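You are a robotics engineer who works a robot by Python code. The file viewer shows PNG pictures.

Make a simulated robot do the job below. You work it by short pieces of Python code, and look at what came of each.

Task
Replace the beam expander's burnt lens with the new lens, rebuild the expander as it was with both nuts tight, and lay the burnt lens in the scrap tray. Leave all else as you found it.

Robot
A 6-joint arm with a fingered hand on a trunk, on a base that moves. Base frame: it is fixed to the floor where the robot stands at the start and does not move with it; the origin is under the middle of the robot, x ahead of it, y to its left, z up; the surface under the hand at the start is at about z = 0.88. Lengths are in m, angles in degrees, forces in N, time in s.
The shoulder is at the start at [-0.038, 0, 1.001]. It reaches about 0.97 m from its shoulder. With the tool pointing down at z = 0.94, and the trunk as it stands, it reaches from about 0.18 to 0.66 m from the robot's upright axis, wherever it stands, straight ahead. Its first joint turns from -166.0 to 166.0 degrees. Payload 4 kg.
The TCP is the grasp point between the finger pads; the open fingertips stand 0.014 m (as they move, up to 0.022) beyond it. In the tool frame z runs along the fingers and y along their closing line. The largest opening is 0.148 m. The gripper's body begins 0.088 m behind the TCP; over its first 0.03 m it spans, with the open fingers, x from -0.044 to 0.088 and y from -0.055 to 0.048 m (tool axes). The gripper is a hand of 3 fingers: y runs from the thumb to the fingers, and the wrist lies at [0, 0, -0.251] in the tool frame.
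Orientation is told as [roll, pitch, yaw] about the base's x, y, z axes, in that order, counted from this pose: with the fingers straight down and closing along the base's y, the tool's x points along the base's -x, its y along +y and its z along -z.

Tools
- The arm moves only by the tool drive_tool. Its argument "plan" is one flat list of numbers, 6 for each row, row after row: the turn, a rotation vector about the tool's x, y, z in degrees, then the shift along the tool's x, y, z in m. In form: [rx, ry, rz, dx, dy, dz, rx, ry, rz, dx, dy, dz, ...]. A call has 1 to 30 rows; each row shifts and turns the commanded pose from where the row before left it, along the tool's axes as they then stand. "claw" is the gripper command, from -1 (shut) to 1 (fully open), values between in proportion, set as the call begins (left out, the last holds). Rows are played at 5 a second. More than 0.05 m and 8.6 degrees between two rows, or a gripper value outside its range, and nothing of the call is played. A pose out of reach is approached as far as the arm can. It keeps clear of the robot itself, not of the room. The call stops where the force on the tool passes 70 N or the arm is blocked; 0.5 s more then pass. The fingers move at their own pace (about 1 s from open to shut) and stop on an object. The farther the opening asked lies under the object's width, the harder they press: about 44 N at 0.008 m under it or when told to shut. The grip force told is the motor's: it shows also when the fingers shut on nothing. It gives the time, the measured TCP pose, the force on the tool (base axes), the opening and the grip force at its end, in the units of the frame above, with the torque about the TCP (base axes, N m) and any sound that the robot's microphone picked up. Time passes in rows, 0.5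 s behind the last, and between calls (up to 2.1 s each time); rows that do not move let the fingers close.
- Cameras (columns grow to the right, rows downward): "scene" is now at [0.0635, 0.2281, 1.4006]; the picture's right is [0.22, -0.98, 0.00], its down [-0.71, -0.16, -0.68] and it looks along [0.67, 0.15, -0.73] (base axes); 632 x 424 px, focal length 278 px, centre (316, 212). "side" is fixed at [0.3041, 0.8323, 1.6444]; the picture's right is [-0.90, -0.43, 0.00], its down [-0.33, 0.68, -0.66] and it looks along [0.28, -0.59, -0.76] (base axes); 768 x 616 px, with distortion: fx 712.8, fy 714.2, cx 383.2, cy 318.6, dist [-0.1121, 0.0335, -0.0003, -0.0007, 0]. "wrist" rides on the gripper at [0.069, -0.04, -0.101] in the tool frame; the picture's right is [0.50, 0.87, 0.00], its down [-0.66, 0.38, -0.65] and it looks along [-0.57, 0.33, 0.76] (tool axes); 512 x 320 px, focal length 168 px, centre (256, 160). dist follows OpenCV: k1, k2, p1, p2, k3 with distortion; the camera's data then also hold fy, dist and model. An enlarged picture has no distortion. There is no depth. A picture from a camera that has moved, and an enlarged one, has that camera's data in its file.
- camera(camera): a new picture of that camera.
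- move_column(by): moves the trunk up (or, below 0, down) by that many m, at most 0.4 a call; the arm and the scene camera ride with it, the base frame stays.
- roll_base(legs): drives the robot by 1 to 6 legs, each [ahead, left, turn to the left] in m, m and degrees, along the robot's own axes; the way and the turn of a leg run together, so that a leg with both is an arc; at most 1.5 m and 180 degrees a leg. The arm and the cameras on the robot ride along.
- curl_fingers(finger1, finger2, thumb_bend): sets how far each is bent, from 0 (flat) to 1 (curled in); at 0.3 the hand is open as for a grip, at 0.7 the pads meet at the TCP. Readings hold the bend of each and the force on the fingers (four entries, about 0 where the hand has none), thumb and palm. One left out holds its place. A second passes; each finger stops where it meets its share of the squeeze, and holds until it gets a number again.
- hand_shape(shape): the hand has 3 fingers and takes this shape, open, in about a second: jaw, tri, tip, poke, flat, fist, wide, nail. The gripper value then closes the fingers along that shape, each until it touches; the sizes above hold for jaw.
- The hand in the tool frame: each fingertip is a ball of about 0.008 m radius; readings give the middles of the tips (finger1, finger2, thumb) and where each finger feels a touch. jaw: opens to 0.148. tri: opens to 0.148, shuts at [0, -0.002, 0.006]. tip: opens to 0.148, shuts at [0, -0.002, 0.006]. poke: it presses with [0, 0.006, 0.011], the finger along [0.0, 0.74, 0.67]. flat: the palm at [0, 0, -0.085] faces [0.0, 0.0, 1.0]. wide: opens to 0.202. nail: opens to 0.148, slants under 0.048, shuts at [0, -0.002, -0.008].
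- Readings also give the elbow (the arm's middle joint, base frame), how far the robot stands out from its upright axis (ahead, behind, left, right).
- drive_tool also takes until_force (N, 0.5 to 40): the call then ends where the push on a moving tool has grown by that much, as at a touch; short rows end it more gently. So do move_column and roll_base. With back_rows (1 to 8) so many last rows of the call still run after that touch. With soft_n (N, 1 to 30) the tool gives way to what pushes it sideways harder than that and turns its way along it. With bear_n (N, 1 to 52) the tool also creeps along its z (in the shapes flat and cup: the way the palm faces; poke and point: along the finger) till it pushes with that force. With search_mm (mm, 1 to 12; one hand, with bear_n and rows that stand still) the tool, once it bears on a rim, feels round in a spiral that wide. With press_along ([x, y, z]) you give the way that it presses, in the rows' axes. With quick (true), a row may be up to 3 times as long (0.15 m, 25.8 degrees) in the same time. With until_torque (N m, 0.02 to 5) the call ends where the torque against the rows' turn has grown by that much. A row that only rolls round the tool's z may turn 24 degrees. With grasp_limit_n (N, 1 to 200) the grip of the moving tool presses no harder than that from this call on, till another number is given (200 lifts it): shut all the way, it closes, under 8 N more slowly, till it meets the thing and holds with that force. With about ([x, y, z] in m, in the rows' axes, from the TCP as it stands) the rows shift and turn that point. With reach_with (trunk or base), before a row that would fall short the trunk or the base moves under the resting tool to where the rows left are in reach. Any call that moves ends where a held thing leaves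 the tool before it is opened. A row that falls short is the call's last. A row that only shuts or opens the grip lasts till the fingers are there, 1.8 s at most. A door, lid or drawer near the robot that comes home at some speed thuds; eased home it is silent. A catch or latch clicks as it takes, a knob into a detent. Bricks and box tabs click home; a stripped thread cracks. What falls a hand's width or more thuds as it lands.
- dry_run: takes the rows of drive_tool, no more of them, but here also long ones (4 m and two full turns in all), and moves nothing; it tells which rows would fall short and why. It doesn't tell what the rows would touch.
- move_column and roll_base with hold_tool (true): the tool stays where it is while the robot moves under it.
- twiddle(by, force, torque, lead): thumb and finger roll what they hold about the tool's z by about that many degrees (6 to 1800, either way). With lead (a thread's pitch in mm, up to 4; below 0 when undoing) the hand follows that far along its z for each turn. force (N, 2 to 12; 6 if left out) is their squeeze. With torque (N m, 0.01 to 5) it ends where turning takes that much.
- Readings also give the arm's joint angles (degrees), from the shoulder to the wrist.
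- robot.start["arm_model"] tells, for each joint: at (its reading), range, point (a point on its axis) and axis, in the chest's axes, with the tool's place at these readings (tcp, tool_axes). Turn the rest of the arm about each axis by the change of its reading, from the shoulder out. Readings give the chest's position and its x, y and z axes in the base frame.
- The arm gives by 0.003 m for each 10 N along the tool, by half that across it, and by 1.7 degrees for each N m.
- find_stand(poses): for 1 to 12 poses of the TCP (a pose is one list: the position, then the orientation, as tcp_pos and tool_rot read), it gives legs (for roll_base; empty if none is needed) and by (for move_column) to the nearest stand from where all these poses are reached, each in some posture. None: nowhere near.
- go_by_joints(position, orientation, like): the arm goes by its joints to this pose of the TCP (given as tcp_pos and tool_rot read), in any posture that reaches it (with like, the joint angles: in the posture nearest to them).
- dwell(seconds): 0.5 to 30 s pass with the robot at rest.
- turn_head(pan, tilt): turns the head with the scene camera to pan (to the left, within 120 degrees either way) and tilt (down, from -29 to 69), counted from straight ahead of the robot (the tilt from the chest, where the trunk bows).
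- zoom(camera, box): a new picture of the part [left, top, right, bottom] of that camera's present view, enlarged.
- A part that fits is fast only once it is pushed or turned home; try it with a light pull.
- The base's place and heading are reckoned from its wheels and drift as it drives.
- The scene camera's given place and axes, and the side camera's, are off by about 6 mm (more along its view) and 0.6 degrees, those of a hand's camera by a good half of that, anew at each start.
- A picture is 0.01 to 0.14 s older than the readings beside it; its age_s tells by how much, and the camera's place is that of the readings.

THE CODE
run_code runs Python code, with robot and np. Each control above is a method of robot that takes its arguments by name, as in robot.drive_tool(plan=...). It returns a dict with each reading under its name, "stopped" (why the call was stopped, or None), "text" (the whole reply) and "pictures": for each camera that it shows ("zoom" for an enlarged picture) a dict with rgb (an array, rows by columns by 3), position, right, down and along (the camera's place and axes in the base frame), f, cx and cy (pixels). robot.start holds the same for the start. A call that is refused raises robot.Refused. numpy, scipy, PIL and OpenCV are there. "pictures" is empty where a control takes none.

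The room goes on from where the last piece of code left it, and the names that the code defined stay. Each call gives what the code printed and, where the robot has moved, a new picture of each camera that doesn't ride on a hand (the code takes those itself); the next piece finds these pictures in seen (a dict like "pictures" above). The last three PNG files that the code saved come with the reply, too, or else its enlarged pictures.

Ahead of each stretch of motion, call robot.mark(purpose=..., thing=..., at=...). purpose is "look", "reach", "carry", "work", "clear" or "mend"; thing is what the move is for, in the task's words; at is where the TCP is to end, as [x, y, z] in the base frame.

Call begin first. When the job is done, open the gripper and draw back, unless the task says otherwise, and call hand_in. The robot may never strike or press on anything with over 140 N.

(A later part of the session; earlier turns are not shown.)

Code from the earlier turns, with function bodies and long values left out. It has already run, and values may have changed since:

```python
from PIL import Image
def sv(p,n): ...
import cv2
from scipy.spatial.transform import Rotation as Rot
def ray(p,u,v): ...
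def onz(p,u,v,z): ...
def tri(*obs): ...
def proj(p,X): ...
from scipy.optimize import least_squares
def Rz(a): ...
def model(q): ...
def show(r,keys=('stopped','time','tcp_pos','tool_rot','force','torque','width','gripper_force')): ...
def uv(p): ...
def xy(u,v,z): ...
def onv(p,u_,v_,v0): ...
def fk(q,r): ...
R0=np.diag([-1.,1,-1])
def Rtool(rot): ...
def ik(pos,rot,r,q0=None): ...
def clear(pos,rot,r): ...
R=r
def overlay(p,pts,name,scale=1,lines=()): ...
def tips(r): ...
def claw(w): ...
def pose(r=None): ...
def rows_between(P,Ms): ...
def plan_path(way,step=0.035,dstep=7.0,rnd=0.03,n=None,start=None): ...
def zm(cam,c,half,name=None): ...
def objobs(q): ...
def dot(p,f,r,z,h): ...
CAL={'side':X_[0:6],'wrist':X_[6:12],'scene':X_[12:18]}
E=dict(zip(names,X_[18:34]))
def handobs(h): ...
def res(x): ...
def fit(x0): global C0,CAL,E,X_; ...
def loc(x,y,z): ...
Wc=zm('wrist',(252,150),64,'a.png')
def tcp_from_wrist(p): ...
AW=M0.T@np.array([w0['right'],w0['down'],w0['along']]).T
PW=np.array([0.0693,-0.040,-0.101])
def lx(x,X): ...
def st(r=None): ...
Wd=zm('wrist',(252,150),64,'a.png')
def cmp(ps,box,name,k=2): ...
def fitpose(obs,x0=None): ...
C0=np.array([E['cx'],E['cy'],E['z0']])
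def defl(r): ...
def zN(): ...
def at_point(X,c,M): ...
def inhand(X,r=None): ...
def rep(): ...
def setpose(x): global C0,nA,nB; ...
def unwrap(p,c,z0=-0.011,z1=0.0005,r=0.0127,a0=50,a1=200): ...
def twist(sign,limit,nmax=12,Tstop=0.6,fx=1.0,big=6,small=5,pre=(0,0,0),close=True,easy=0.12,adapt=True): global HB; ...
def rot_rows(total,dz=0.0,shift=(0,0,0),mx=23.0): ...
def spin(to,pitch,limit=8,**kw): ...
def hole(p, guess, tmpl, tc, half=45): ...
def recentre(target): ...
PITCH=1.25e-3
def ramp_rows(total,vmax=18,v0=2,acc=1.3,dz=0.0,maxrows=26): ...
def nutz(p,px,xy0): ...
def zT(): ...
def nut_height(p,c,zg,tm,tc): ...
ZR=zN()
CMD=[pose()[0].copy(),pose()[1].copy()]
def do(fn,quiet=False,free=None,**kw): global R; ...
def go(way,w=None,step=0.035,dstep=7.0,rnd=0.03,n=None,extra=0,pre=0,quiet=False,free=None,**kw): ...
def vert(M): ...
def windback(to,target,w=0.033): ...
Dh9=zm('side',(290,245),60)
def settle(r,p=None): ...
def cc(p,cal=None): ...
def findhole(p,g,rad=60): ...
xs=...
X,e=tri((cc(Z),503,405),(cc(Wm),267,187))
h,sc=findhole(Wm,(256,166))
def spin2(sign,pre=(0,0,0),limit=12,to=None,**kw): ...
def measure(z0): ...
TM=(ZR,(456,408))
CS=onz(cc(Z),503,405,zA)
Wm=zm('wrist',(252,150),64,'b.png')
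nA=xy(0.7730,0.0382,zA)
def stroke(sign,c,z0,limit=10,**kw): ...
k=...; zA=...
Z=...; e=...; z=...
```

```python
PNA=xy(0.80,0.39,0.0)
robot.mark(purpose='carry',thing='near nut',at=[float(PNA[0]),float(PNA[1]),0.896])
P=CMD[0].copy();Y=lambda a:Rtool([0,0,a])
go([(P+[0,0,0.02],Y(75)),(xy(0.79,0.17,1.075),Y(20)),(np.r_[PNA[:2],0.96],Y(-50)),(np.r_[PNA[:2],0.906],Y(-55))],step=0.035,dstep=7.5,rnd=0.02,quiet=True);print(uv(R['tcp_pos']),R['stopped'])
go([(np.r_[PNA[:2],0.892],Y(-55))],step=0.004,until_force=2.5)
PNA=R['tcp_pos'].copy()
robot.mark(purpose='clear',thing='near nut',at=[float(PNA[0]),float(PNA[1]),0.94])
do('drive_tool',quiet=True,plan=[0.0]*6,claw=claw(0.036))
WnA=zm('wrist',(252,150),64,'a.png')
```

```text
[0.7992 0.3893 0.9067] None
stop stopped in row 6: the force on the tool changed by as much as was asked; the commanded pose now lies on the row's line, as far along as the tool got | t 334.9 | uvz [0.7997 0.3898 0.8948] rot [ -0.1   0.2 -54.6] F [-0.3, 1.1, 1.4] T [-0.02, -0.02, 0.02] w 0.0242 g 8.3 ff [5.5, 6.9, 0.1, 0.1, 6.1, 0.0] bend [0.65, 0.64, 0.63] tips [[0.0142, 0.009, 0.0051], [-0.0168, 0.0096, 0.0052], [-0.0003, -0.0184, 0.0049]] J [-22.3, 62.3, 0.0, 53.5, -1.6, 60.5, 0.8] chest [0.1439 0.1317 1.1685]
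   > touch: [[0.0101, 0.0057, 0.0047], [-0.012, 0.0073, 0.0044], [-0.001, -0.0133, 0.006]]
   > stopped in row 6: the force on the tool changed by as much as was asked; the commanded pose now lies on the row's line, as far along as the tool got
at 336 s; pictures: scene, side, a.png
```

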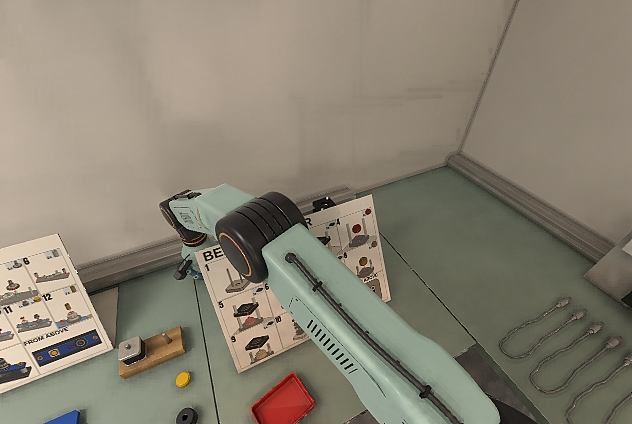

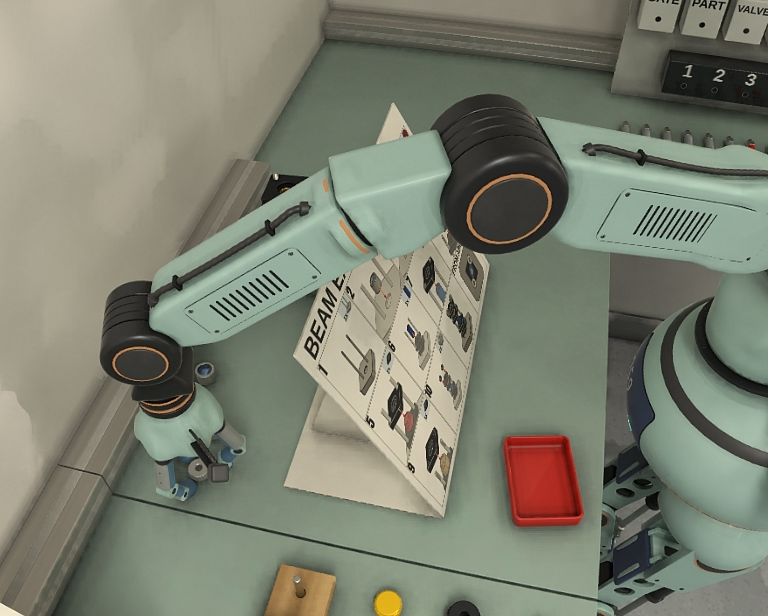

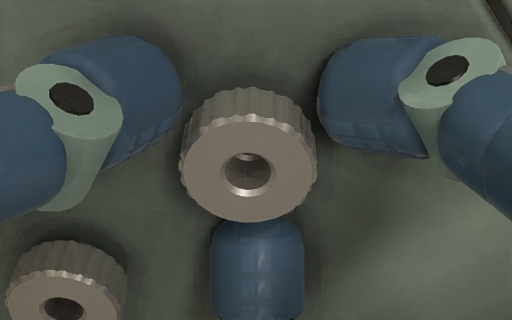

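```python
import inspect
print(E, C0)
print(CMD)
print({k:v for k,v in R.items() if k not in('pictures','text')})
p=robot.camera(camera='side')['pictures']['side']; sv(p,'side.png')
p=robot.camera(camera='scene')['pictures']['scene']; sv(p,'scene.png')
```

```text
{'cx': np.float64(0.7698065818757021), 'cy': np.float64(0.1974412038707297), 'yaw': np.float64(17.066697073080853), 'B': np.float64(0.05920889989826471), 'cb': np.float64(0.013830733561985298), 'hb': np.float64(0.02017376464757735), 'P': np.float64(0.02856404308999591), 'cp': np.float64(0.0026326831906794243), 't': np.float64(0.010775095627537841), 'z1': np.float64(0.04189104593810537), 'z2': np.float64(0.0652875380125111), 'z3': np.float64(0.11287792408829006), 'z4': np.float64(0.14259589299805395), 'a': np.float64(0.020807017333166394), 'zn': np.float64(0.15813019009092685), 'z0': np.float64(0.8848327302954009)} [0.7698 0.1974 0.8848]
[array([0.6915, 0.5597, 0.8947]), array([[-0.5795,  0.815 , -0.003 ],
       [ 0.815 ,  0.5795,  0.0016],
       [ 0.0031, -0.0015, -1.    ]])]
{'stopped': None, 'time': 336.1, 'tcp_pos': array([0.6915, 0.5597, 0.8946]), 'tool_rot': array([ -0.0954,   0.1728, -54.5851]), 'force': [0.3, -0.1, 0.6], 'mean force': [-0.03, 0.03, 0.89], 'torque': [0.03, 0.0, 0.01], 'width': 0.0347, 'gripper_force': 0.1, 'shape': 'tip', 'bend': [0.62, 0.61, 0.61], 'finger forces': [0.1, 0.2, 0.0, 0.0, 0.0, 0.1], 'fingertips': [[0.019, 0.0115, 0.0061], [-0.0221, 0.0141, 0.0055], [0.0, -0.0235, 0.0046]], 'joint angles': [-22.3, 62.3, 0.0, 53.5, -1.6, 60.5, 0.8], 'elbow': [0.4311, 0.3719, 1.2813], "joints allow a turn about the tool's z of": [170.0, -170.0], 'trunk travel left (down, up)': [-0.314, 0.003], 'robot x, y, heading': [0.1478, 0.1692, 13.0], 'stands out': [0.677, 0.26, 0.36, 0.26], 'chest position':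 [0.1107, 0.1608, 1.1685], 'chest axes': [[0.9716, 0.2252, -0.0731], [-0.2258, 0.9742, 0.0], [0.0712, 0.0165, 0.9973]], 'head pan, tilt': [-25.0, 42.0], 'raw_pos': array([0.691 , 0.5597, 0.8945]), 'raw_rot': [-0.1, 0.2, -54.6], 'cam_pos': array([0.6924, 0.5599, 0.895 ]), 'cam_M': array([[-0.5797,  0.8148, -0.0028],
       [ 0.8148,  0.5797,  0.0012],
       [ 0.0025, -0.0016, -0.9999]]), 'W': {'position': array([0.6199, 0.5931, 0.9962]), 'right': array([ 0.4163,  0.9092, -0.0001]), 'down': array([ 0.6896, -0.3157,  0.6517]), 'along': array([ 0.5925, -0.2714, -0.7584]), 'f': 167.7, 'cx': 256.0, 'cy': 160.0, 'age_s': 0.029, 'rgb': array([[[163, 147, 127],
        [164, 149, 128],
        [165, 150, 130],
        ...,
        [108, 115, 101],
        [108, 114, 100],
        [109, 115, 102]],

       [[166, 150, 130],
        [165, 150, 129],
        [166, 151, 131],
        ...,
        [109, 115, 102],
        [109, 116, 102],
        [109, 114, 102]],

       [[166, 150, 130],
        [167, 151, 131],
        [167, 152, 132],
        ...,
        [109, 115, 102],
        [108, 115, 102],
        [109, 115, 102]],

       ...,

       [[ 99,  91,  76],
        [100,  92,  76],
        [101,  92,  77],
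        ...,
        [149, 137, 124],
        [149, 137, 124],
        [151, 140, 126]],

       [[ 99,  89,  74],
        [101,  91,  76],
        [ 99,  90,  74],
        ...,
        [149, 137, 123],
        [150, 138, 124],
        [151, 139, 126]],

       [[102,  90,  76],
        [101,  91,  75],
        [100,  91,  75],
        ...,
        [149, 137, 123],
        [149, 137, 123],
        [150, 138, 124]]], shape=(320, 512, 3), dtype=uint8), 'cam': 'wrist', 'R': {'stopped': None, 'text': "time: 336.1\ntcp_pos: [0.691, 0.5597, 0.8945]\ntool_rot: [-0.1, 0.2, -54.6]\nforce: [0.3, -0.1, 0.6]\nmean force: [-0.03, 0.03, 0.89]\ntorque: [0.03, 0.0, 0.01]\nwidth: 0.0347\ngripper_force: 0.1\nshape: tip\nbend: [0.62, 0.61, 0.61]\nfinger forces: [0.1, 0.2, 0.0, 0.0, 0.0, 0.1]\nfingertips: [[0.019, 0.0115, 0.0061], [-0.0221, 0.0141, 0.0055], [0.0, -0.0235, 0.0046]]\njoint angles: [-22.3, 62.3, 0.0, 53.5, -1.6, 60.5, 0.8]\nelbow: [0.4311, 0.3719, 1.2813]\njoints allow a turn about the tool's z of: [170.0, -170.0]\ntrunk travel left (down, up): [-0.314, 0.003]\nrobot x, y, heading: [0.1478, 0.1692, 13.0]\nstands out: [0.677, 0.26, 0.36, 0.26]\nchest position: [0.1107, 0.1608, 1.1685]\nchest axes: [[0.9716, 0.2252, -0.0731], [-0.2258, 0.9742, 0.0], [0.0712, 0.0165, 0.9973]]\nhead pan, tilt: [-25.0, 42.0]", 'time': 336.1, 'tcp_pos': array([0.6915, 0.5597, 0.8946]), 'tool_rot': array([ -0.0954,   0.1728, -54.5851]), 'force': [0.3, -0.1, 0.6], 'mean force': [-0.03, 0.03, 0.89], 'torque': [0.03, 0.0, 0.01], 'width': 0.0347, 'gripper_force': 0.1, 'shape': 'tip', 'bend': [0.62, 0.61, 0.61], 'finger forces': [0.1, 0.2, 0.0, 0.0, 0.0, 0.1], 'fingertips': [[0.019, 0.0115, 0.0061], [-0.0221, 0.0141, 0.0055], [0.0, -0.0235, 0.0046]], 'joint angles': [-22.3, 62.3, 0.0, 53.5, -1.6, 60.5, 0.8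], 'elbow': [0.4311, 0.3719, 1.2813], "joints allow a turn about the tool's z of": [170.0, -170.0], 'trunk travel left (down, up)': [-0.314, 0.003], 'robot x, y, heading': [0.1478, 0.1692, 13.0], 'stands out': [0.677, 0.26, 0.36, 0.26], 'chest position': [0.1107, 0.1608, 1.1685], 'chest axes': [[0.9716, 0.2252, -0.0731], [-0.2258, 0.9742, 0.0], [0.0712, 0.0165, 0.9973]], 'head pan, tilt': [-25.0, 42.0], 'pictures': {}, 'raw_pos': array([0.691 , 0.5597, 0.8945]), 'raw_rot': [-0.1, 0.2, -54.6], 'cam_pos': array([0.6924, 0.5599, 0.895 ]), 'cam_M': array([[-0.5797,  0.8148, -0.0028],
       [ 0.8148,  0.5797,  0.0012],
       [ 0.0025, -0.0016, -0.9999]]), 'W': {...}}}}
at 336 s; pictures: side.png, scene.png
```

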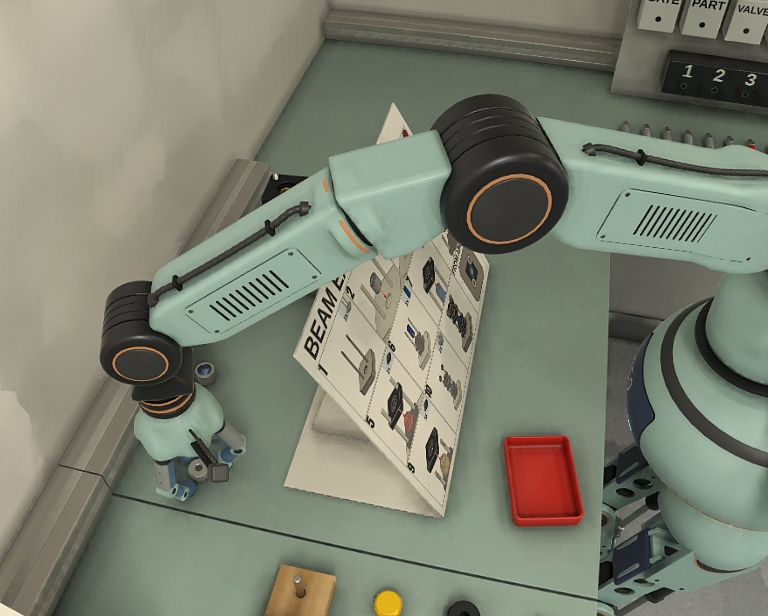

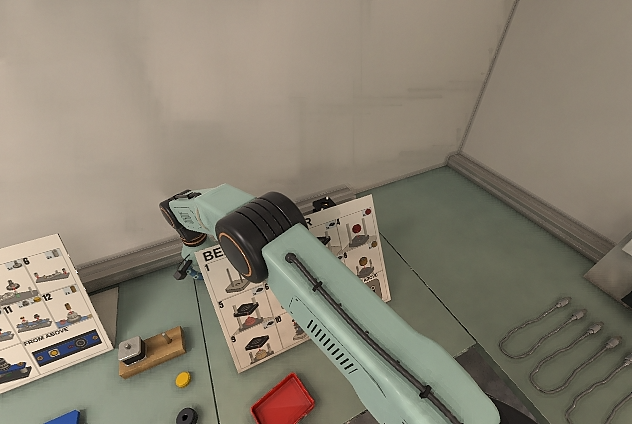

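```python
def az(a): return np.array([np.cos(np.radians(a)),np.sin(np.radians(a)),0.])
PSI=152.0
cS=np.array([E['cx'],E['cy'],0.]);G=cS+0.0047*az(62)
tgt=G+[0,0,1.07]
robot.mark(purpose='reach',thing='top plate of the beam expander',at=list(G+[0,0,1.031]))
p0=CMD[0].copy()
way=[(p0+[0,0,0.045],Y(-62)),(xy(0.80,0.20,1.065),Y(-138)),(tgt,Y(PSI))]
for p_,M_ in way: print(clear(p_,[0,0,Rot.from_matrix(M_@R0.T).as_euler('xyz',degrees=True)[2]],R))
go(way,w=0.085,dstep=7.5,rnd=0.04,extra=1)
pS=zm('side',(290,235),70,'s1.png')
pw=robot.camera(camera='wrist')['pictures']['wrist'];pw['cam']='wrist';pw['R']=R;sv(pw,'w0.png')
pW=zm('wrist',(256,190),110,'w1.png')
```

```text
(array([-22.5,  58.4,   0. ,  53.5,  -1.8,  64.2,   8.2]), np.float64(0.0), np.float64(0.104))
(array([-6.3, 41.2,  0. , 65.4, -0.5, 69.3, 67.5]), np.float64(0.0), np.float64(0.206))
(array([ 10.2,  41.6,   0. ,  63.8,   0.8,  70.5, 120.6]), np.float64(0.0), np.float64(0.209))
stop None | t 341.8 | uvz [0.7945 0.0226 1.07  ] rot [ -0.    0.1 151.4] F [1.4, 0.3, -0.5] T [-0.02, -0.01, 0.01] w 0.0833 g 0.0 ff [0.0, 0.1, 0.0, 0.0, 0.0, 0.1] bend [0.47, 0.48, 0.47] tips [[0.0431, 0.0245, 0.0064], [-0.0432, 0.0251, 0.005], [0.0003, -0.0493, 0.0062]] J [10.2, 41.0, 0.0, 65.0, 0.7, 69.7, 121.2] chest [0.144  0.1318 1.1685]
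at 342 s; pictures: scene, side, s1.png, w0.png, w1.png
```

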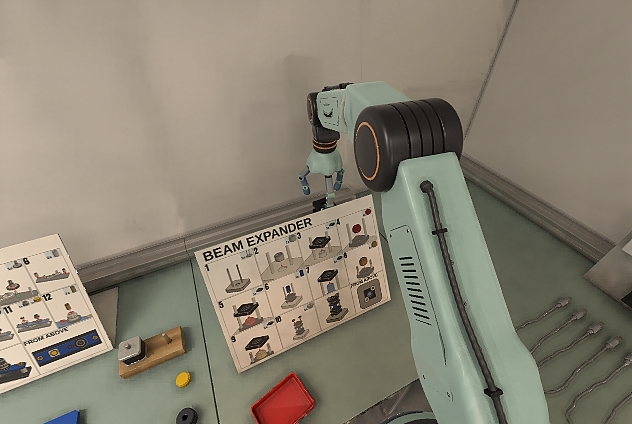

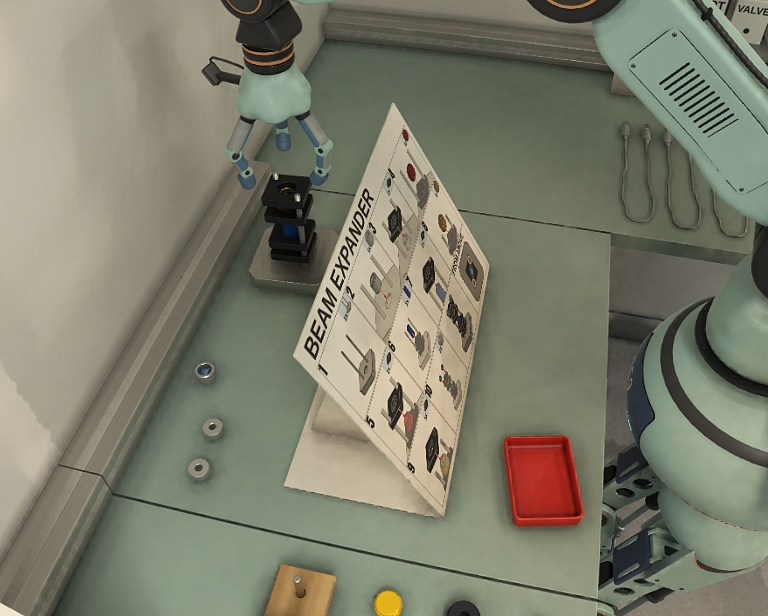

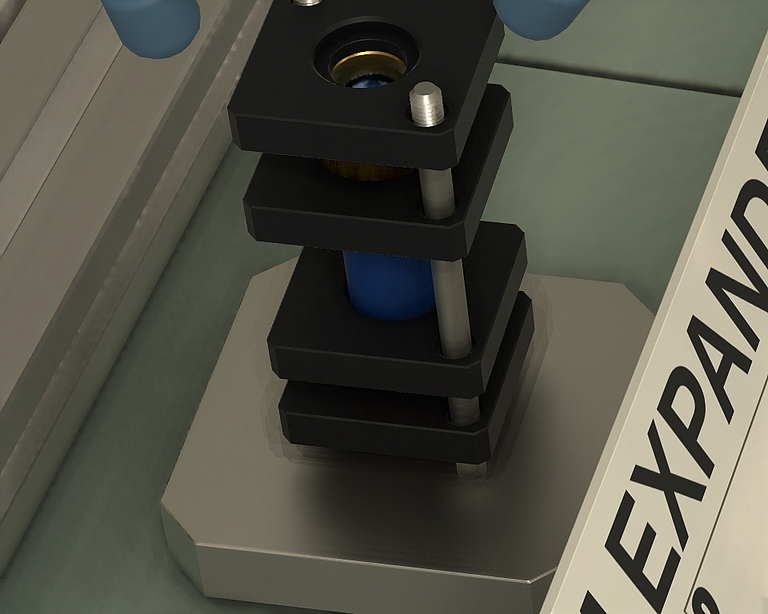

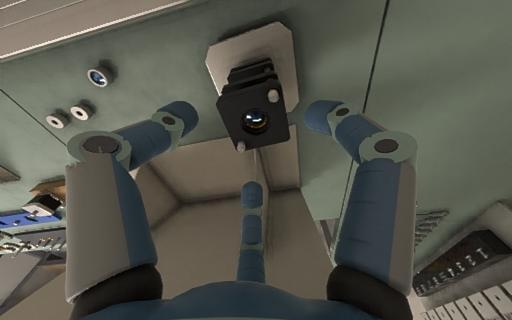

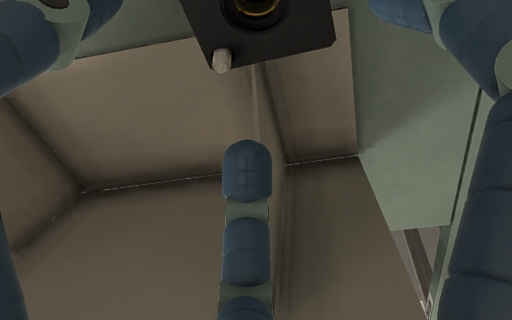

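```python
pW=zm('wrist',(254,105),80,'w1.png')
pS2=zm('side',(287,195),40,'s1.png')
pS3=zm('side',(290,245),60,'s2.png')
def platepts(z,P=0.029,c=0.0037):
    return [(P-c,P,z),(P,P-c,z),(P,-P+c,z),(P-c,-P,z),(-P+c,-P,z),(-P,-P+c,z),(-P,P-c,z),(-P+c,P,z)]
def W(x,y,z): 
    v=loc(x,y,0);v[2]=z;return v
for nm,p in(('w',pW),('s',pS2)):
    print(nm,proj(cc(p),np.array([W(*q) for q in platepts(1.0284)])).round(0).tolist())
    print(' rods',proj(cc(p),np.array([W(-0.021,0.021,1.0363),W(0.021,-0.021,1.0363)])).round(0).tolist())
```

```text
w [[132.0, 166.0], [139.0, 149.0], [329.0, 95.0], [346.0, 106.0], [374.0, 270.0], [364.0, 282.0], [211.0, 316.0], [197.0, 310.0]]
 rods [[214.0, 309.0], [321.0, 143.0]]
s [[159.0, 353.0], [141.0, 334.0], [235.0, 115.0], [266.0, 102.0], [601.0, 135.0], [620.0, 153.0], [539.0, 375.0], [507.0, 389.0]]
 rods [[486.0, 306.0], [274.0, 95.0]]
at 342 s; pictures: w1.png, s1.png, s2.png
```

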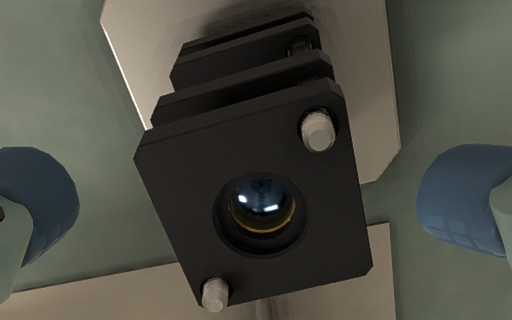

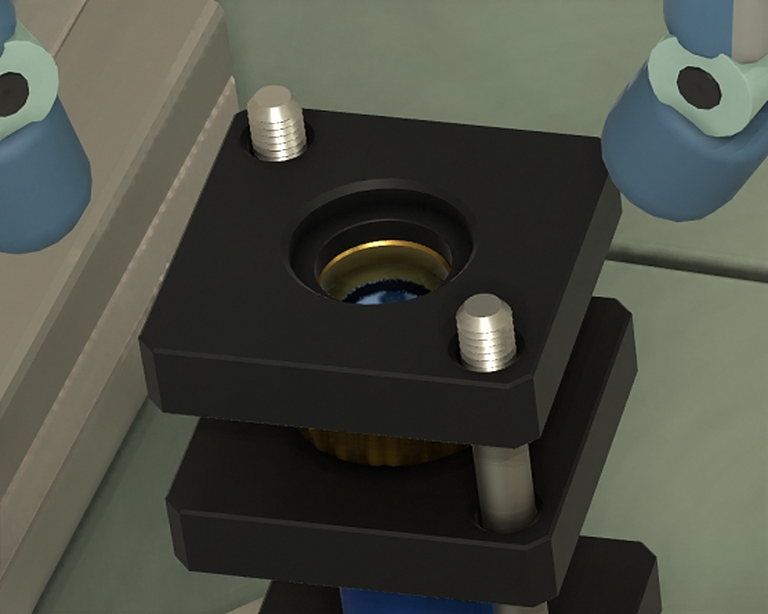

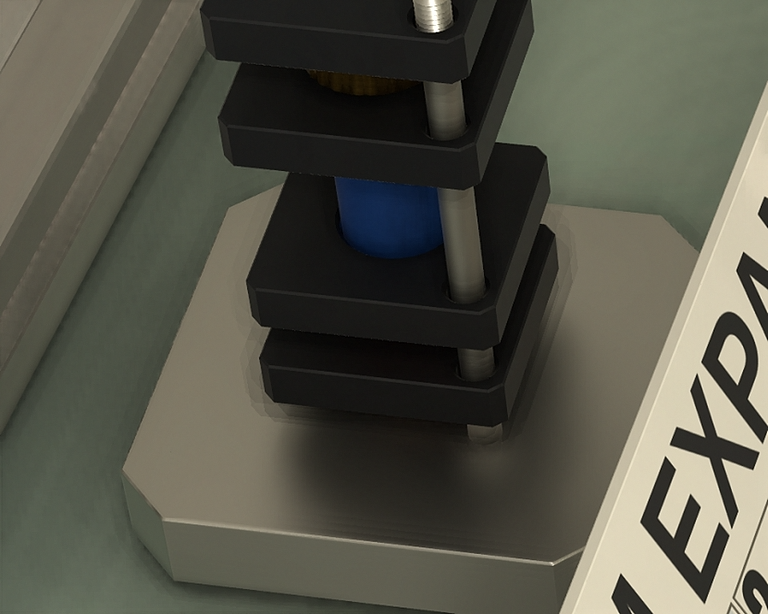

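```python
pW2=zm('wrist',(254,118),64,'w1.png')
im=Image.fromarray(pW2['rgb']).resize((1280,800),Image.BICUBIC).point(lambda x:int(255*(x/255)**0.6));im.save('w1.png')
print(CAL, AW, PW)
print(R['cam_pos'],R['tcp_pos'],R['raw_pos'],CMD[0], R['raw_rot'], R['tool_rot'])
print(pW2['position'],cc(pW2)['position'],pW2['along'],cc(pW2)['along'])
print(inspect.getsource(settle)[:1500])
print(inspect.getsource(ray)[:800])
```

```text
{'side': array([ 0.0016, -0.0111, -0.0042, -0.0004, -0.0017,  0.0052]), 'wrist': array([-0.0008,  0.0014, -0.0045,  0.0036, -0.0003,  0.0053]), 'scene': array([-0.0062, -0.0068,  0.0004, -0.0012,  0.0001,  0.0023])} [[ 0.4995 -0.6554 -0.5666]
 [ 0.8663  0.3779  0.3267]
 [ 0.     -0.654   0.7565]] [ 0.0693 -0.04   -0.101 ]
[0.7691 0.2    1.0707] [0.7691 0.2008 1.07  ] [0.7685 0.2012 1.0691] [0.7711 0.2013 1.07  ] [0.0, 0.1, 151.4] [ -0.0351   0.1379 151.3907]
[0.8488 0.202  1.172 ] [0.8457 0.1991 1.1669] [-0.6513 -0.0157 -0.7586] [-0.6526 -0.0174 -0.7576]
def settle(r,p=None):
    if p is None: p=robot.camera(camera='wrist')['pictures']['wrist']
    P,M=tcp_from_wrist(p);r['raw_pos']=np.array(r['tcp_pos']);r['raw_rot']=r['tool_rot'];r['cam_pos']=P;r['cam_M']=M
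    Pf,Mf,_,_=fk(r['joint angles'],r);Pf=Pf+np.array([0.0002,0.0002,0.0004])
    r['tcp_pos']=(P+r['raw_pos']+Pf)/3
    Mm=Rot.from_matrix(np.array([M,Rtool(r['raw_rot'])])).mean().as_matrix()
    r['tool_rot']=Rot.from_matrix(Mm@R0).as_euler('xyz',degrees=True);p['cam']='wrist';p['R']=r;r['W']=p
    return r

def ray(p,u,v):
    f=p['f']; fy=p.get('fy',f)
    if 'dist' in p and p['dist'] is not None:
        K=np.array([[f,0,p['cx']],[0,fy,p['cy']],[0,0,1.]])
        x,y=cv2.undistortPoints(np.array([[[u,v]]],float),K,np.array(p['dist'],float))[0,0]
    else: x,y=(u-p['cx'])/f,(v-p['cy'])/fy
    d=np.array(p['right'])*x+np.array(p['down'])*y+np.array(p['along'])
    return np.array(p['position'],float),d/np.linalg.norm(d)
at 342 s; pictures: w1.png
```

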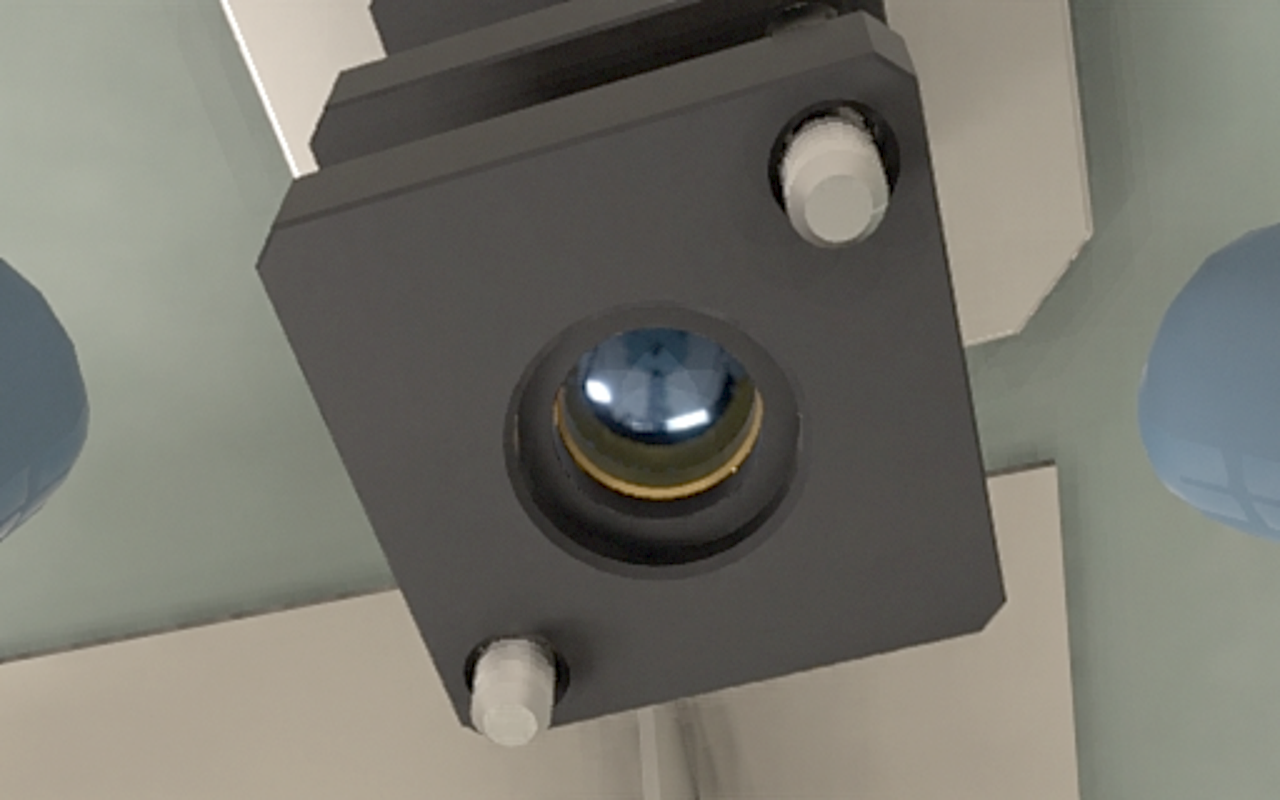

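```python
ow=[((257,266),'(P-c,P,0)'),((274,226),'(P,P-c,0)'),((871,52),'(P,-P+c,0)'),((917,78),'(P-c,-P,0)'),((1005,600),'(-P+c,-P,0)'),((984,630),'(-P,-P+c,0)'),((463,724),'(-P+c,P,0)'),((839,208),'(a,-a,h)'),((510,723),'(-a,a,h)'),((298,177),'(P,P-c,-t)'),((862,11),'(P,-P+c,-t)')]
os_=[((155,354),'(P-c,P,0)'),((139,338),'(P,P-c,0)'),((234,116),'(P,-P+c,0)'),((601,137),'(-P+c,-P,0)'),((535,377),'(-P,P-c,0)'),((510,389),'(-P+c,P,0)'),((483,305),'(-a,a,h)'),((272,95),'(a,-a,h)'),((163,412),'(P-c,P,-t)'),((516,448),'(-P+c,P,-t)'),((541,436),'(-P,P-c,-t)')]
def ff(x,mode):
    d=dict(P=x[4],c=x[5],a=x[6],h=x[7],t=x[8]);Mr=Rz(x[3])@Rot.from_rotvec([x[9],x[10],0]).as_matrix()
    r=[]
    for u_,X in ow: r+=list((proj(cc(pW2),x[:3]+Mr@np.array(eval(X,{},d))-np.r_[x[11:14]])[0]-(np.array(u_)+0.5)/2.5)*2)
    for u_,X in os_: r+=list(proj(cc(pS2),x[:3]+Mr@np.array(eval(X,{},d)))[0]-np.array(u_)-0.5)
    r+=list(np.array(x[11:14])/mode)
    return np.array(r)
for mode in (1e-6,0.001):
    s=least_squares(ff,np.r_[E['cx'],E['cy'],1.028,17,0.029,0.0037,0.021,0.008,0.011,0,0,0,0,0],args=(mode,),x_scale=[1,1,1,1000,1,1,1,1,1,10,10,1,1,1])
    print(uv(s.x[:3]),s.x[3:].round(4),np.degrees(s.x[9:11]),'rms',np.sqrt((s.fun**2).mean()).round(2))
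    print(s.fun.round(1))
```

```text
[0.7954 0.0187 1.0272] [17.4287  0.0286  0.003   0.0207  0.0085  0.0107 -0.0034 -0.0027 -0.     -0.      0.    ] [-0.1962 -0.1549] rms 1.58
[-0.1  2.2  0.2  0.5  2.5  0.1  0.8  1.1  3.4  1.2 -0.2  1.7  0.8  1.1  1.8 -1.2  3.5 -0.3 -2.   2.5  0.2  1.3 -0.7  0.9  0.6  1.4 -1.5  0.5 -3.1
  1.9 -2.1  2.  -2.4  1.5 -2.4 -1.1 -2.5  0.5  1.1  1.  -1.5  0.7 -1.4  1.2 -0.1 -0.1  0. ]
[0.7952 0.0184 1.0272] [17.3133  0.0287  0.003   0.0208  0.0085  0.0107 -0.0028 -0.0014  0.0002 -0.0004  0.0009] [-0.1577 -0.0812] rms 1.05
[-0.4  0.6 -0.1 -0.9  1.6 -0.1 -0.4  0.7  1.5  0.6 -1.9  1.  -0.4 -0.2  0.7 -2.1  2.3 -1.9 -2.3  1.3 -0.7  1.2 -0.2 -0.2  1.2  0.4  0.1 -1.  -0.5
  0.6 -0.5  1.2 -0.8  0.6 -0.8 -2.  -1.  -1.   1.8  0.4  0.3  0.3  0.4  0.9  0.2 -0.4  0.9]
at 342 s; pictures: none, as the robot has not moved
```

```python
cS=np.array([s.x[0],s.x[1],0.]);YS=17.3;PSI=YS+135;ZP4=1.0272;ZROD=1.0357
G=cS+0.0049*az(YS+45)
print(uv(G))
go([(G+[0,0,ZP4+0.0038],Y(PSI))],step=0.015,extra=1)
do('drive_tool',plan=[0.0]*6*5,claw=-1,grasp_limit_n=9)
GP={'P4':(CMD[0].copy(),CMD[1].copy(),R)}
pW=zm('wrist',(254,150),100,'w1.png');pS=zm('side',(287,195),50,'s1.png')
```

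```text
[0.7984 0.0221 0.    ]
stop None | t 343.2 | uvz [0.7954 0.0228 1.0318] rot [  0.    0.1 152.1] F [0.0, 0.1, -0.7] T [-0.01, 0.02, 0.0] w 0.0833 g 0.0 ff [0.0, 0.0, 0.0, 0.0, 0.0, 0.0] bend [0.47, 0.48, 0.47] tips [[0.0431, 0.0245, 0.0064], [-0.0432, 0.0251, 0.005], [0.0003, -0.0493, 0.0062]] J [10.1, 43.2, 0.0, 67.3, 0.7, 65.2, 120.7] chest [0.144  0.1318 1.1685]
stop None | t 345.2 | uvz [0.7954 0.0228 1.0316] rot [  0.    0.2 152.1] F [0.2, 0.1, -0.2] T [0.02, -0.01, -0.03] w 0.0644 g 8.5 ff [7.6, 7.0, 0.1, 0.0, 8.0, 0.1] bend [0.53, 0.55, 0.52] tips [[0.033, 0.0195, 0.0061], [-0.0311, 0.0183, 0.0052], [0.0002, -0.0422, 0.0057]] J [10.1, 43.2, 0.0, 67.4, 0.7, 65.1, 120.7] chest [0.144  0.1318 1.1685]
   > mean force: [-0.12, -0.03, 0.08]
   > touch: [[0.0301, 0.0173, 0.006], [-0.0275, 0.0139, 0.0049], [0.0003, -0.0369, 0.0058]]
at 345 s; pictures: scene, side, w1.png, s1.png
```

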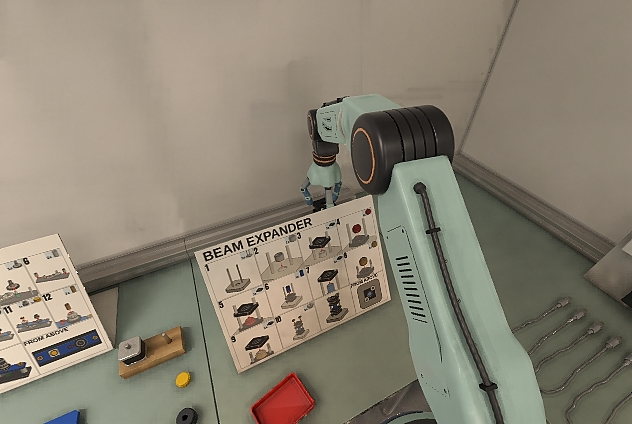

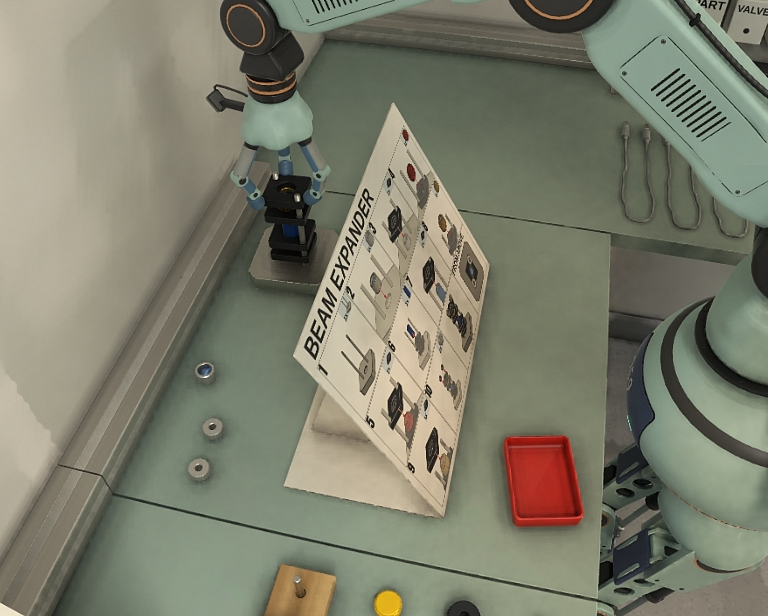

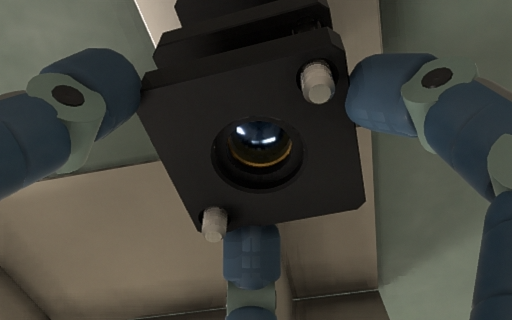

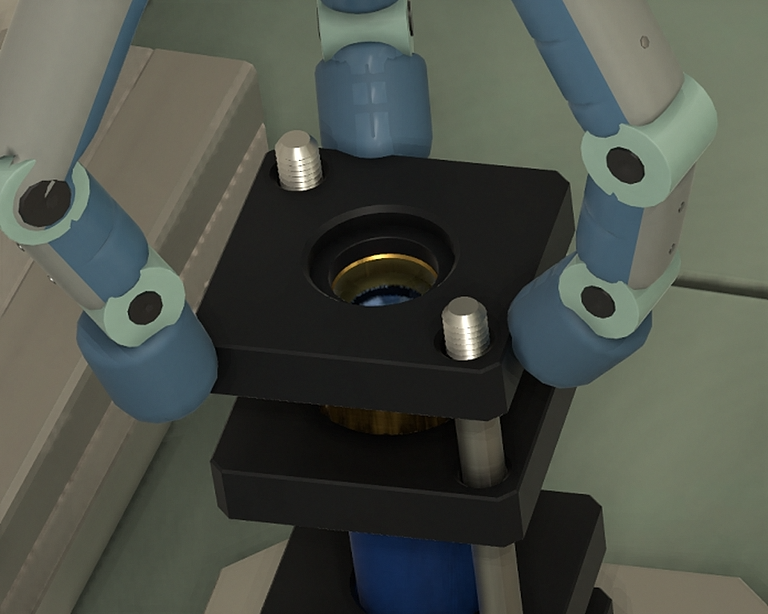

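```python
def sync():
    P,M=pose();CMD[0]=P.copy();CMD[1]=M.copy()
sync();GP['P4']=(CMD[0].copy(),CMD[1].copy(),R,pW)
K4=xy(0.762,-0.118,0)
robot.mark(purpose='carry',thing='top plate of the beam expander',at=list(K4+[0,0,0.896]))
go([(CMD[0]+[0,0,0.028],CMD[1])],step=0.007,until_force=5)
print(R['mean force'] if 'mean force' in R else '')
pW=zm('wrist',(254,150),100,'w1.png');pS=zm('side',(287,195),50,'s1.png')
```

```text
stop None | t 347.0 | uvz [0.7958 0.0231 1.0599] rot [  0.    0.1 152.1] F [-0.4, 0.1, -0.9] T [0.02, -0.01, 0.01] w 0.0643 g 9.2 ff [7.4, 6.7, 0.0, 0.0, 8.1, 0.1] bend [0.53, 0.55, 0.51] tips [[0.033, 0.0195, 0.0061], [-0.0311, 0.0183, 0.0052], [0.0002, -0.0422, 0.0057]] J [10.2, 41.8, 0.0, 65.2, 0.7, 68.8, 120.7] chest [0.1441 0.1318 1.1685]
   > touch: [[0.0281, 0.0156, 0.0056], [-0.0267, 0.0145, 0.0045], [-0.0008, -0.0373, 0.0063]]
at 347 s; pictures: scene, side, w1.png, s1.png
```

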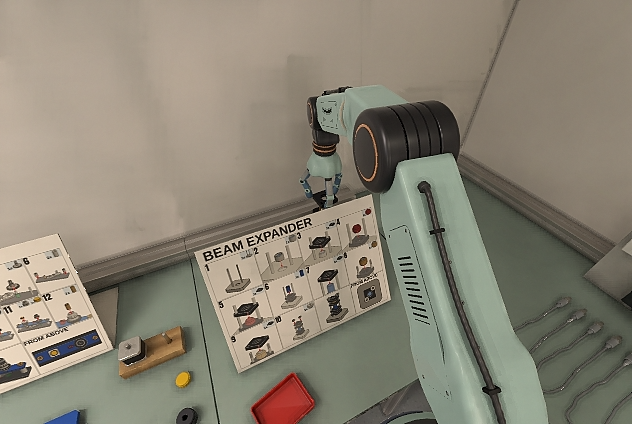

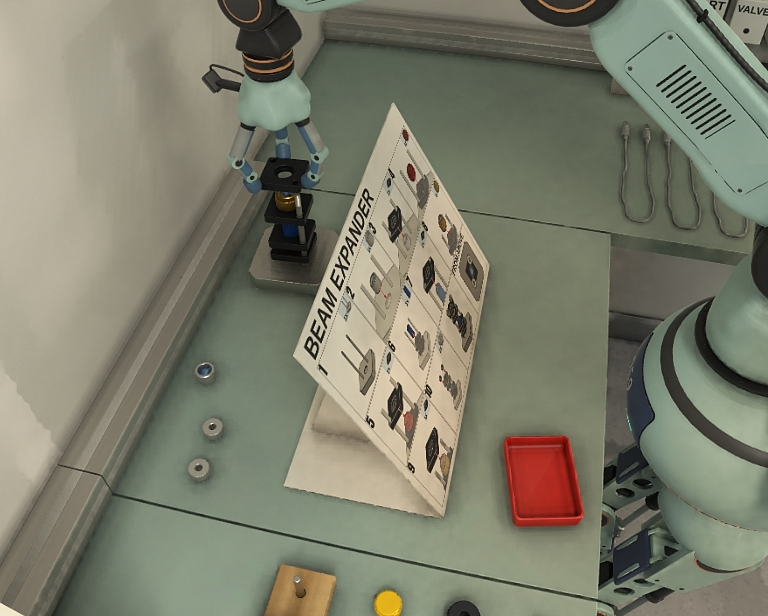

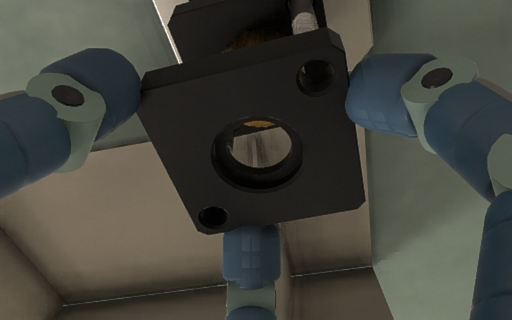

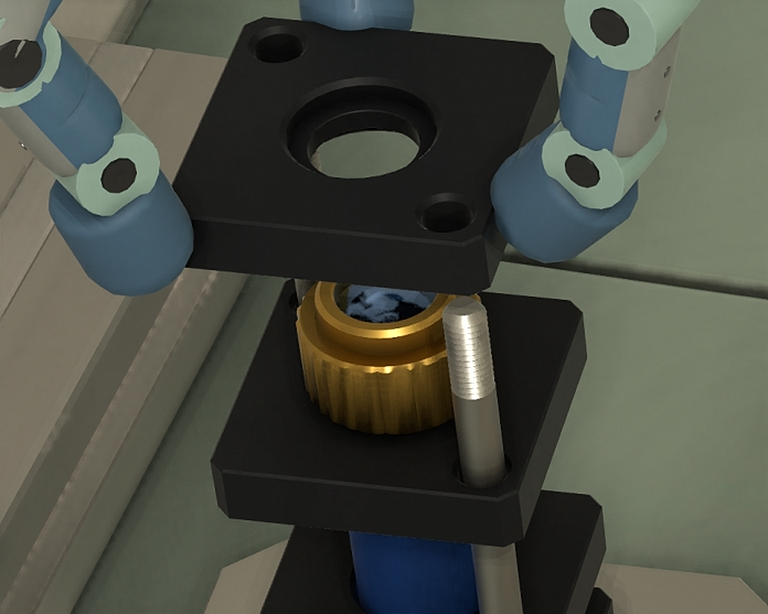

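```python
GP['P4up']=(CMD[0].copy(),CMD[1].copy(),R,pW,pS)
M0=CMD[1].copy();p0=CMD[0].copy()
way=[(xy(0.79,0.0,1.068),M0),(K4+[0,0,1.055],M0),(K4+[0,0,0.906],M0)]
for p_,M_ in way: print(clear(p_,[0,0,152],R))
go(way,step=0.025,rnd=0.035,extra=0)
go([(CMD[0]+[0,0,-0.016],CMD[1])],step=0.002,until_force=2.0)
pW=zm('wrist',(254,150),100,'w1.png');pS=zm('side',(320,195),50,'s1.png')
```

```text
(array([ 12.4,  41.1,  -0. ,  65.1,   1. ,  69.7, 118.4]), np.float64(0.0), np.float64(0.206))
(array([ 23.5,  43.7,   0. ,  63. ,   1.8,  69.5, 107. ]), np.float64(0.0), np.float64(0.185))
(array([ 23.1,  54.3,  -0. ,  68.2,   2.1,  53.6, 106.8]), np.float64(0.0), np.float64(0.074))
stop None | t 350.7 | uvz [ 0.7626 -0.1184  0.9065] rot [  0.    0.1 152. ] F [-0.2, -0.4, -1.6] T [-0.01, 0.01, 0.04] w 0.0644 g 9.2 ff [6.5, 6.3, 0.0, 0.1, 8.4, 0.0] bend [0.53, 0.55, 0.51] tips [[0.0336, 0.0188, 0.0066], [-0.0311, 0.0183, 0.0052], [0.0001, -0.0425, 0.0056]] J [23.1, 54.3, 0.0, 68.2, 2.0, 53.5, 106.9] chest [0.144  0.1318 1.1685]
   > touch: [[0.0301, 0.0155, 0.0058], [-0.0272, 0.0141, 0.0051], [0.0005, -0.037, 0.0051]]
stop stopped in row 10: the force on the tool changed by as much as was asked; the commanded pose now lies on the row's line, as far along as the tool got | t 353.1 | uvz [ 0.7634 -0.1178  0.8957] rot [  0.    0.2 152. ] F [-0.1, 0.4, 0.9] T [-0.06, -0.01, -0.01] w 0.0649 g 8.5 ff [6.6, 6.9, 0.1, 0.0, 9.1, 0.0] bend [0.53, 0.55, 0.51] tips [[0.0336, 0.0188, 0.0066], [-0.0306, 0.0165, 0.0045], [0.0004, -0.0413, 0.0053]] J [23.0, 55.3, 0.0, 68.2, 1.9, 52.4, 106.9] chest [0.1439 0.1318 1.1685]
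   > touch: [[0.0298, 0.0152, 0.0061], [-0.027, 0.0148, 0.0047], [-0.0004, -0.0369, 0.005]]
   > stopped in row 10: the force on the tool changed by as much as was asked; the commanded pose now lies on the row's line, as far along as the tool got
at 353 s; pictures: scene, side, w1.png, s1.png
```

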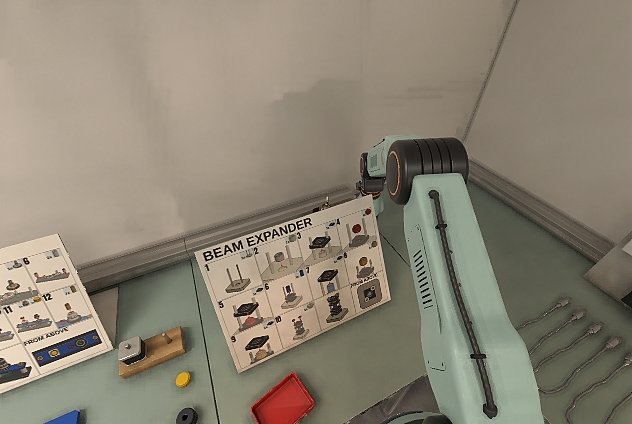

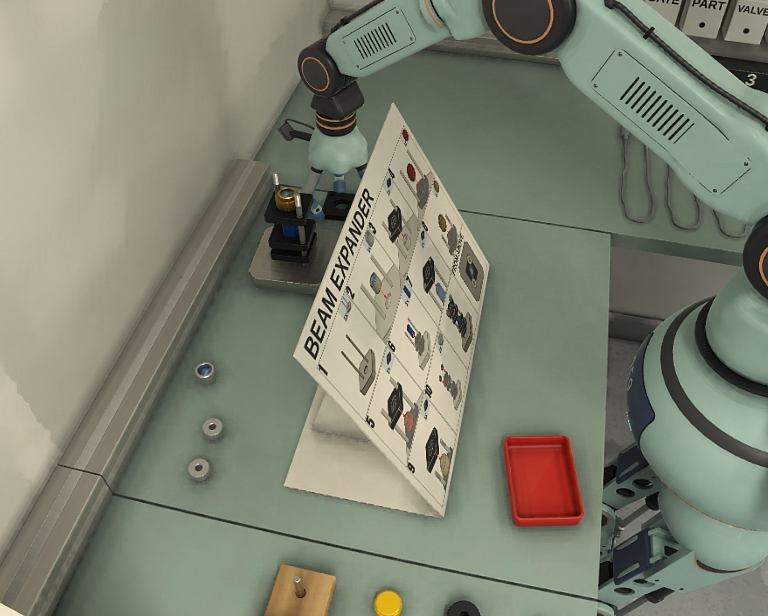

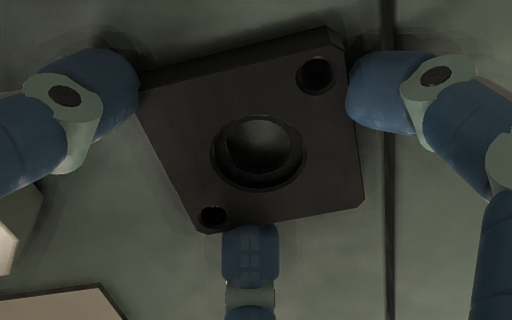

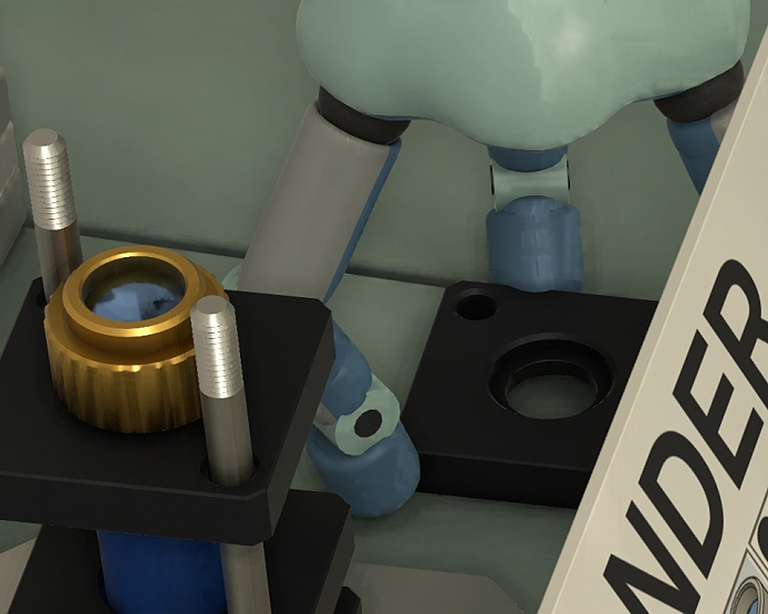

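```python
GP['P4park']=(CMD[0].copy(),CMD[1].copy(),R,pW)
robot.mark(purpose='clear',thing='top plate of the beam expander',at=list(CMD[0]+[0,0,0.05]))
do('drive_tool',plan=[0.0]*6*2,claw=claw(0.085))
GP['P4free']=(pose()[0],pose()[1],R,zm('wrist',(254,150),100,'w0.png'))
ZP3=0.9975
robot.mark(purpose='reach',thing='third plate with the gold lens',at=list(G+[0,0,ZP3+0.004]))
sync()
go([(CMD[0]+[0,0,0.17],Y(PSI)),(G+[0,0,1.072],Y(PSI)),(G+[0,0,1.04],Y(PSI))],step=0.03,rnd=0.03,extra=1)
sync()
pW=zm('wrist',(254,112),64,'w1.png');pS=zm('side',(287,205),40,'s1.png')
im=Image.fromarray(pW['rgb']).resize((1280,800),Image.BICUBIC).point(lambda x:int(255*(x/255)**0.6));im.save('w1.png')
```

```text
stop None | t 354.3 | uvz [ 0.7633 -0.1176  0.8956] rot [ -0.    0.1 152. ] F [-0.4, 0.5, 0.3] T [-0.02, -0.01, 0.03] w 0.0848 g 0.1 ff [0.1, 0.0, 0.0, 0.0, 0.1, 0.1] bend [0.47, 0.47, 0.46] tips [[0.0447, 0.0249, 0.0055], [-0.0443, 0.0249, 0.0052], [-0.0006, -0.0507, 0.0044]] J [23.0, 55.3, 0.0, 68.2, 2.0, 52.5, 106.9] chest [0.144  0.1318 1.1685]
   > mean force: [-0.12, -0.26, 0.48]
stop None | t 357.9 | uvz [0.7967 0.0221 1.0383] rot [  0.1   0.1 152.3] F [-0.2, -0.3, -0.8] T [0.0, 0.01, 0.0] w 0.0849 g 0.2 ff [0.0, 0.1, 0.0, 0.0, 0.0, 0.0] bend [0.47, 0.47, 0.46] tips [[0.0447, 0.0249, 0.0055], [-0.0443, 0.0249, 0.0052], [-0.0006, -0.0507, 0.0044]] J [10.2, 43.2, 0.0, 66.3, 0.7, 66.4, 120.3] chest [0.1441 0.1319 1.1685]
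at 358 s; pictures: scene, side, w0.png, s1.png, w1.png
```

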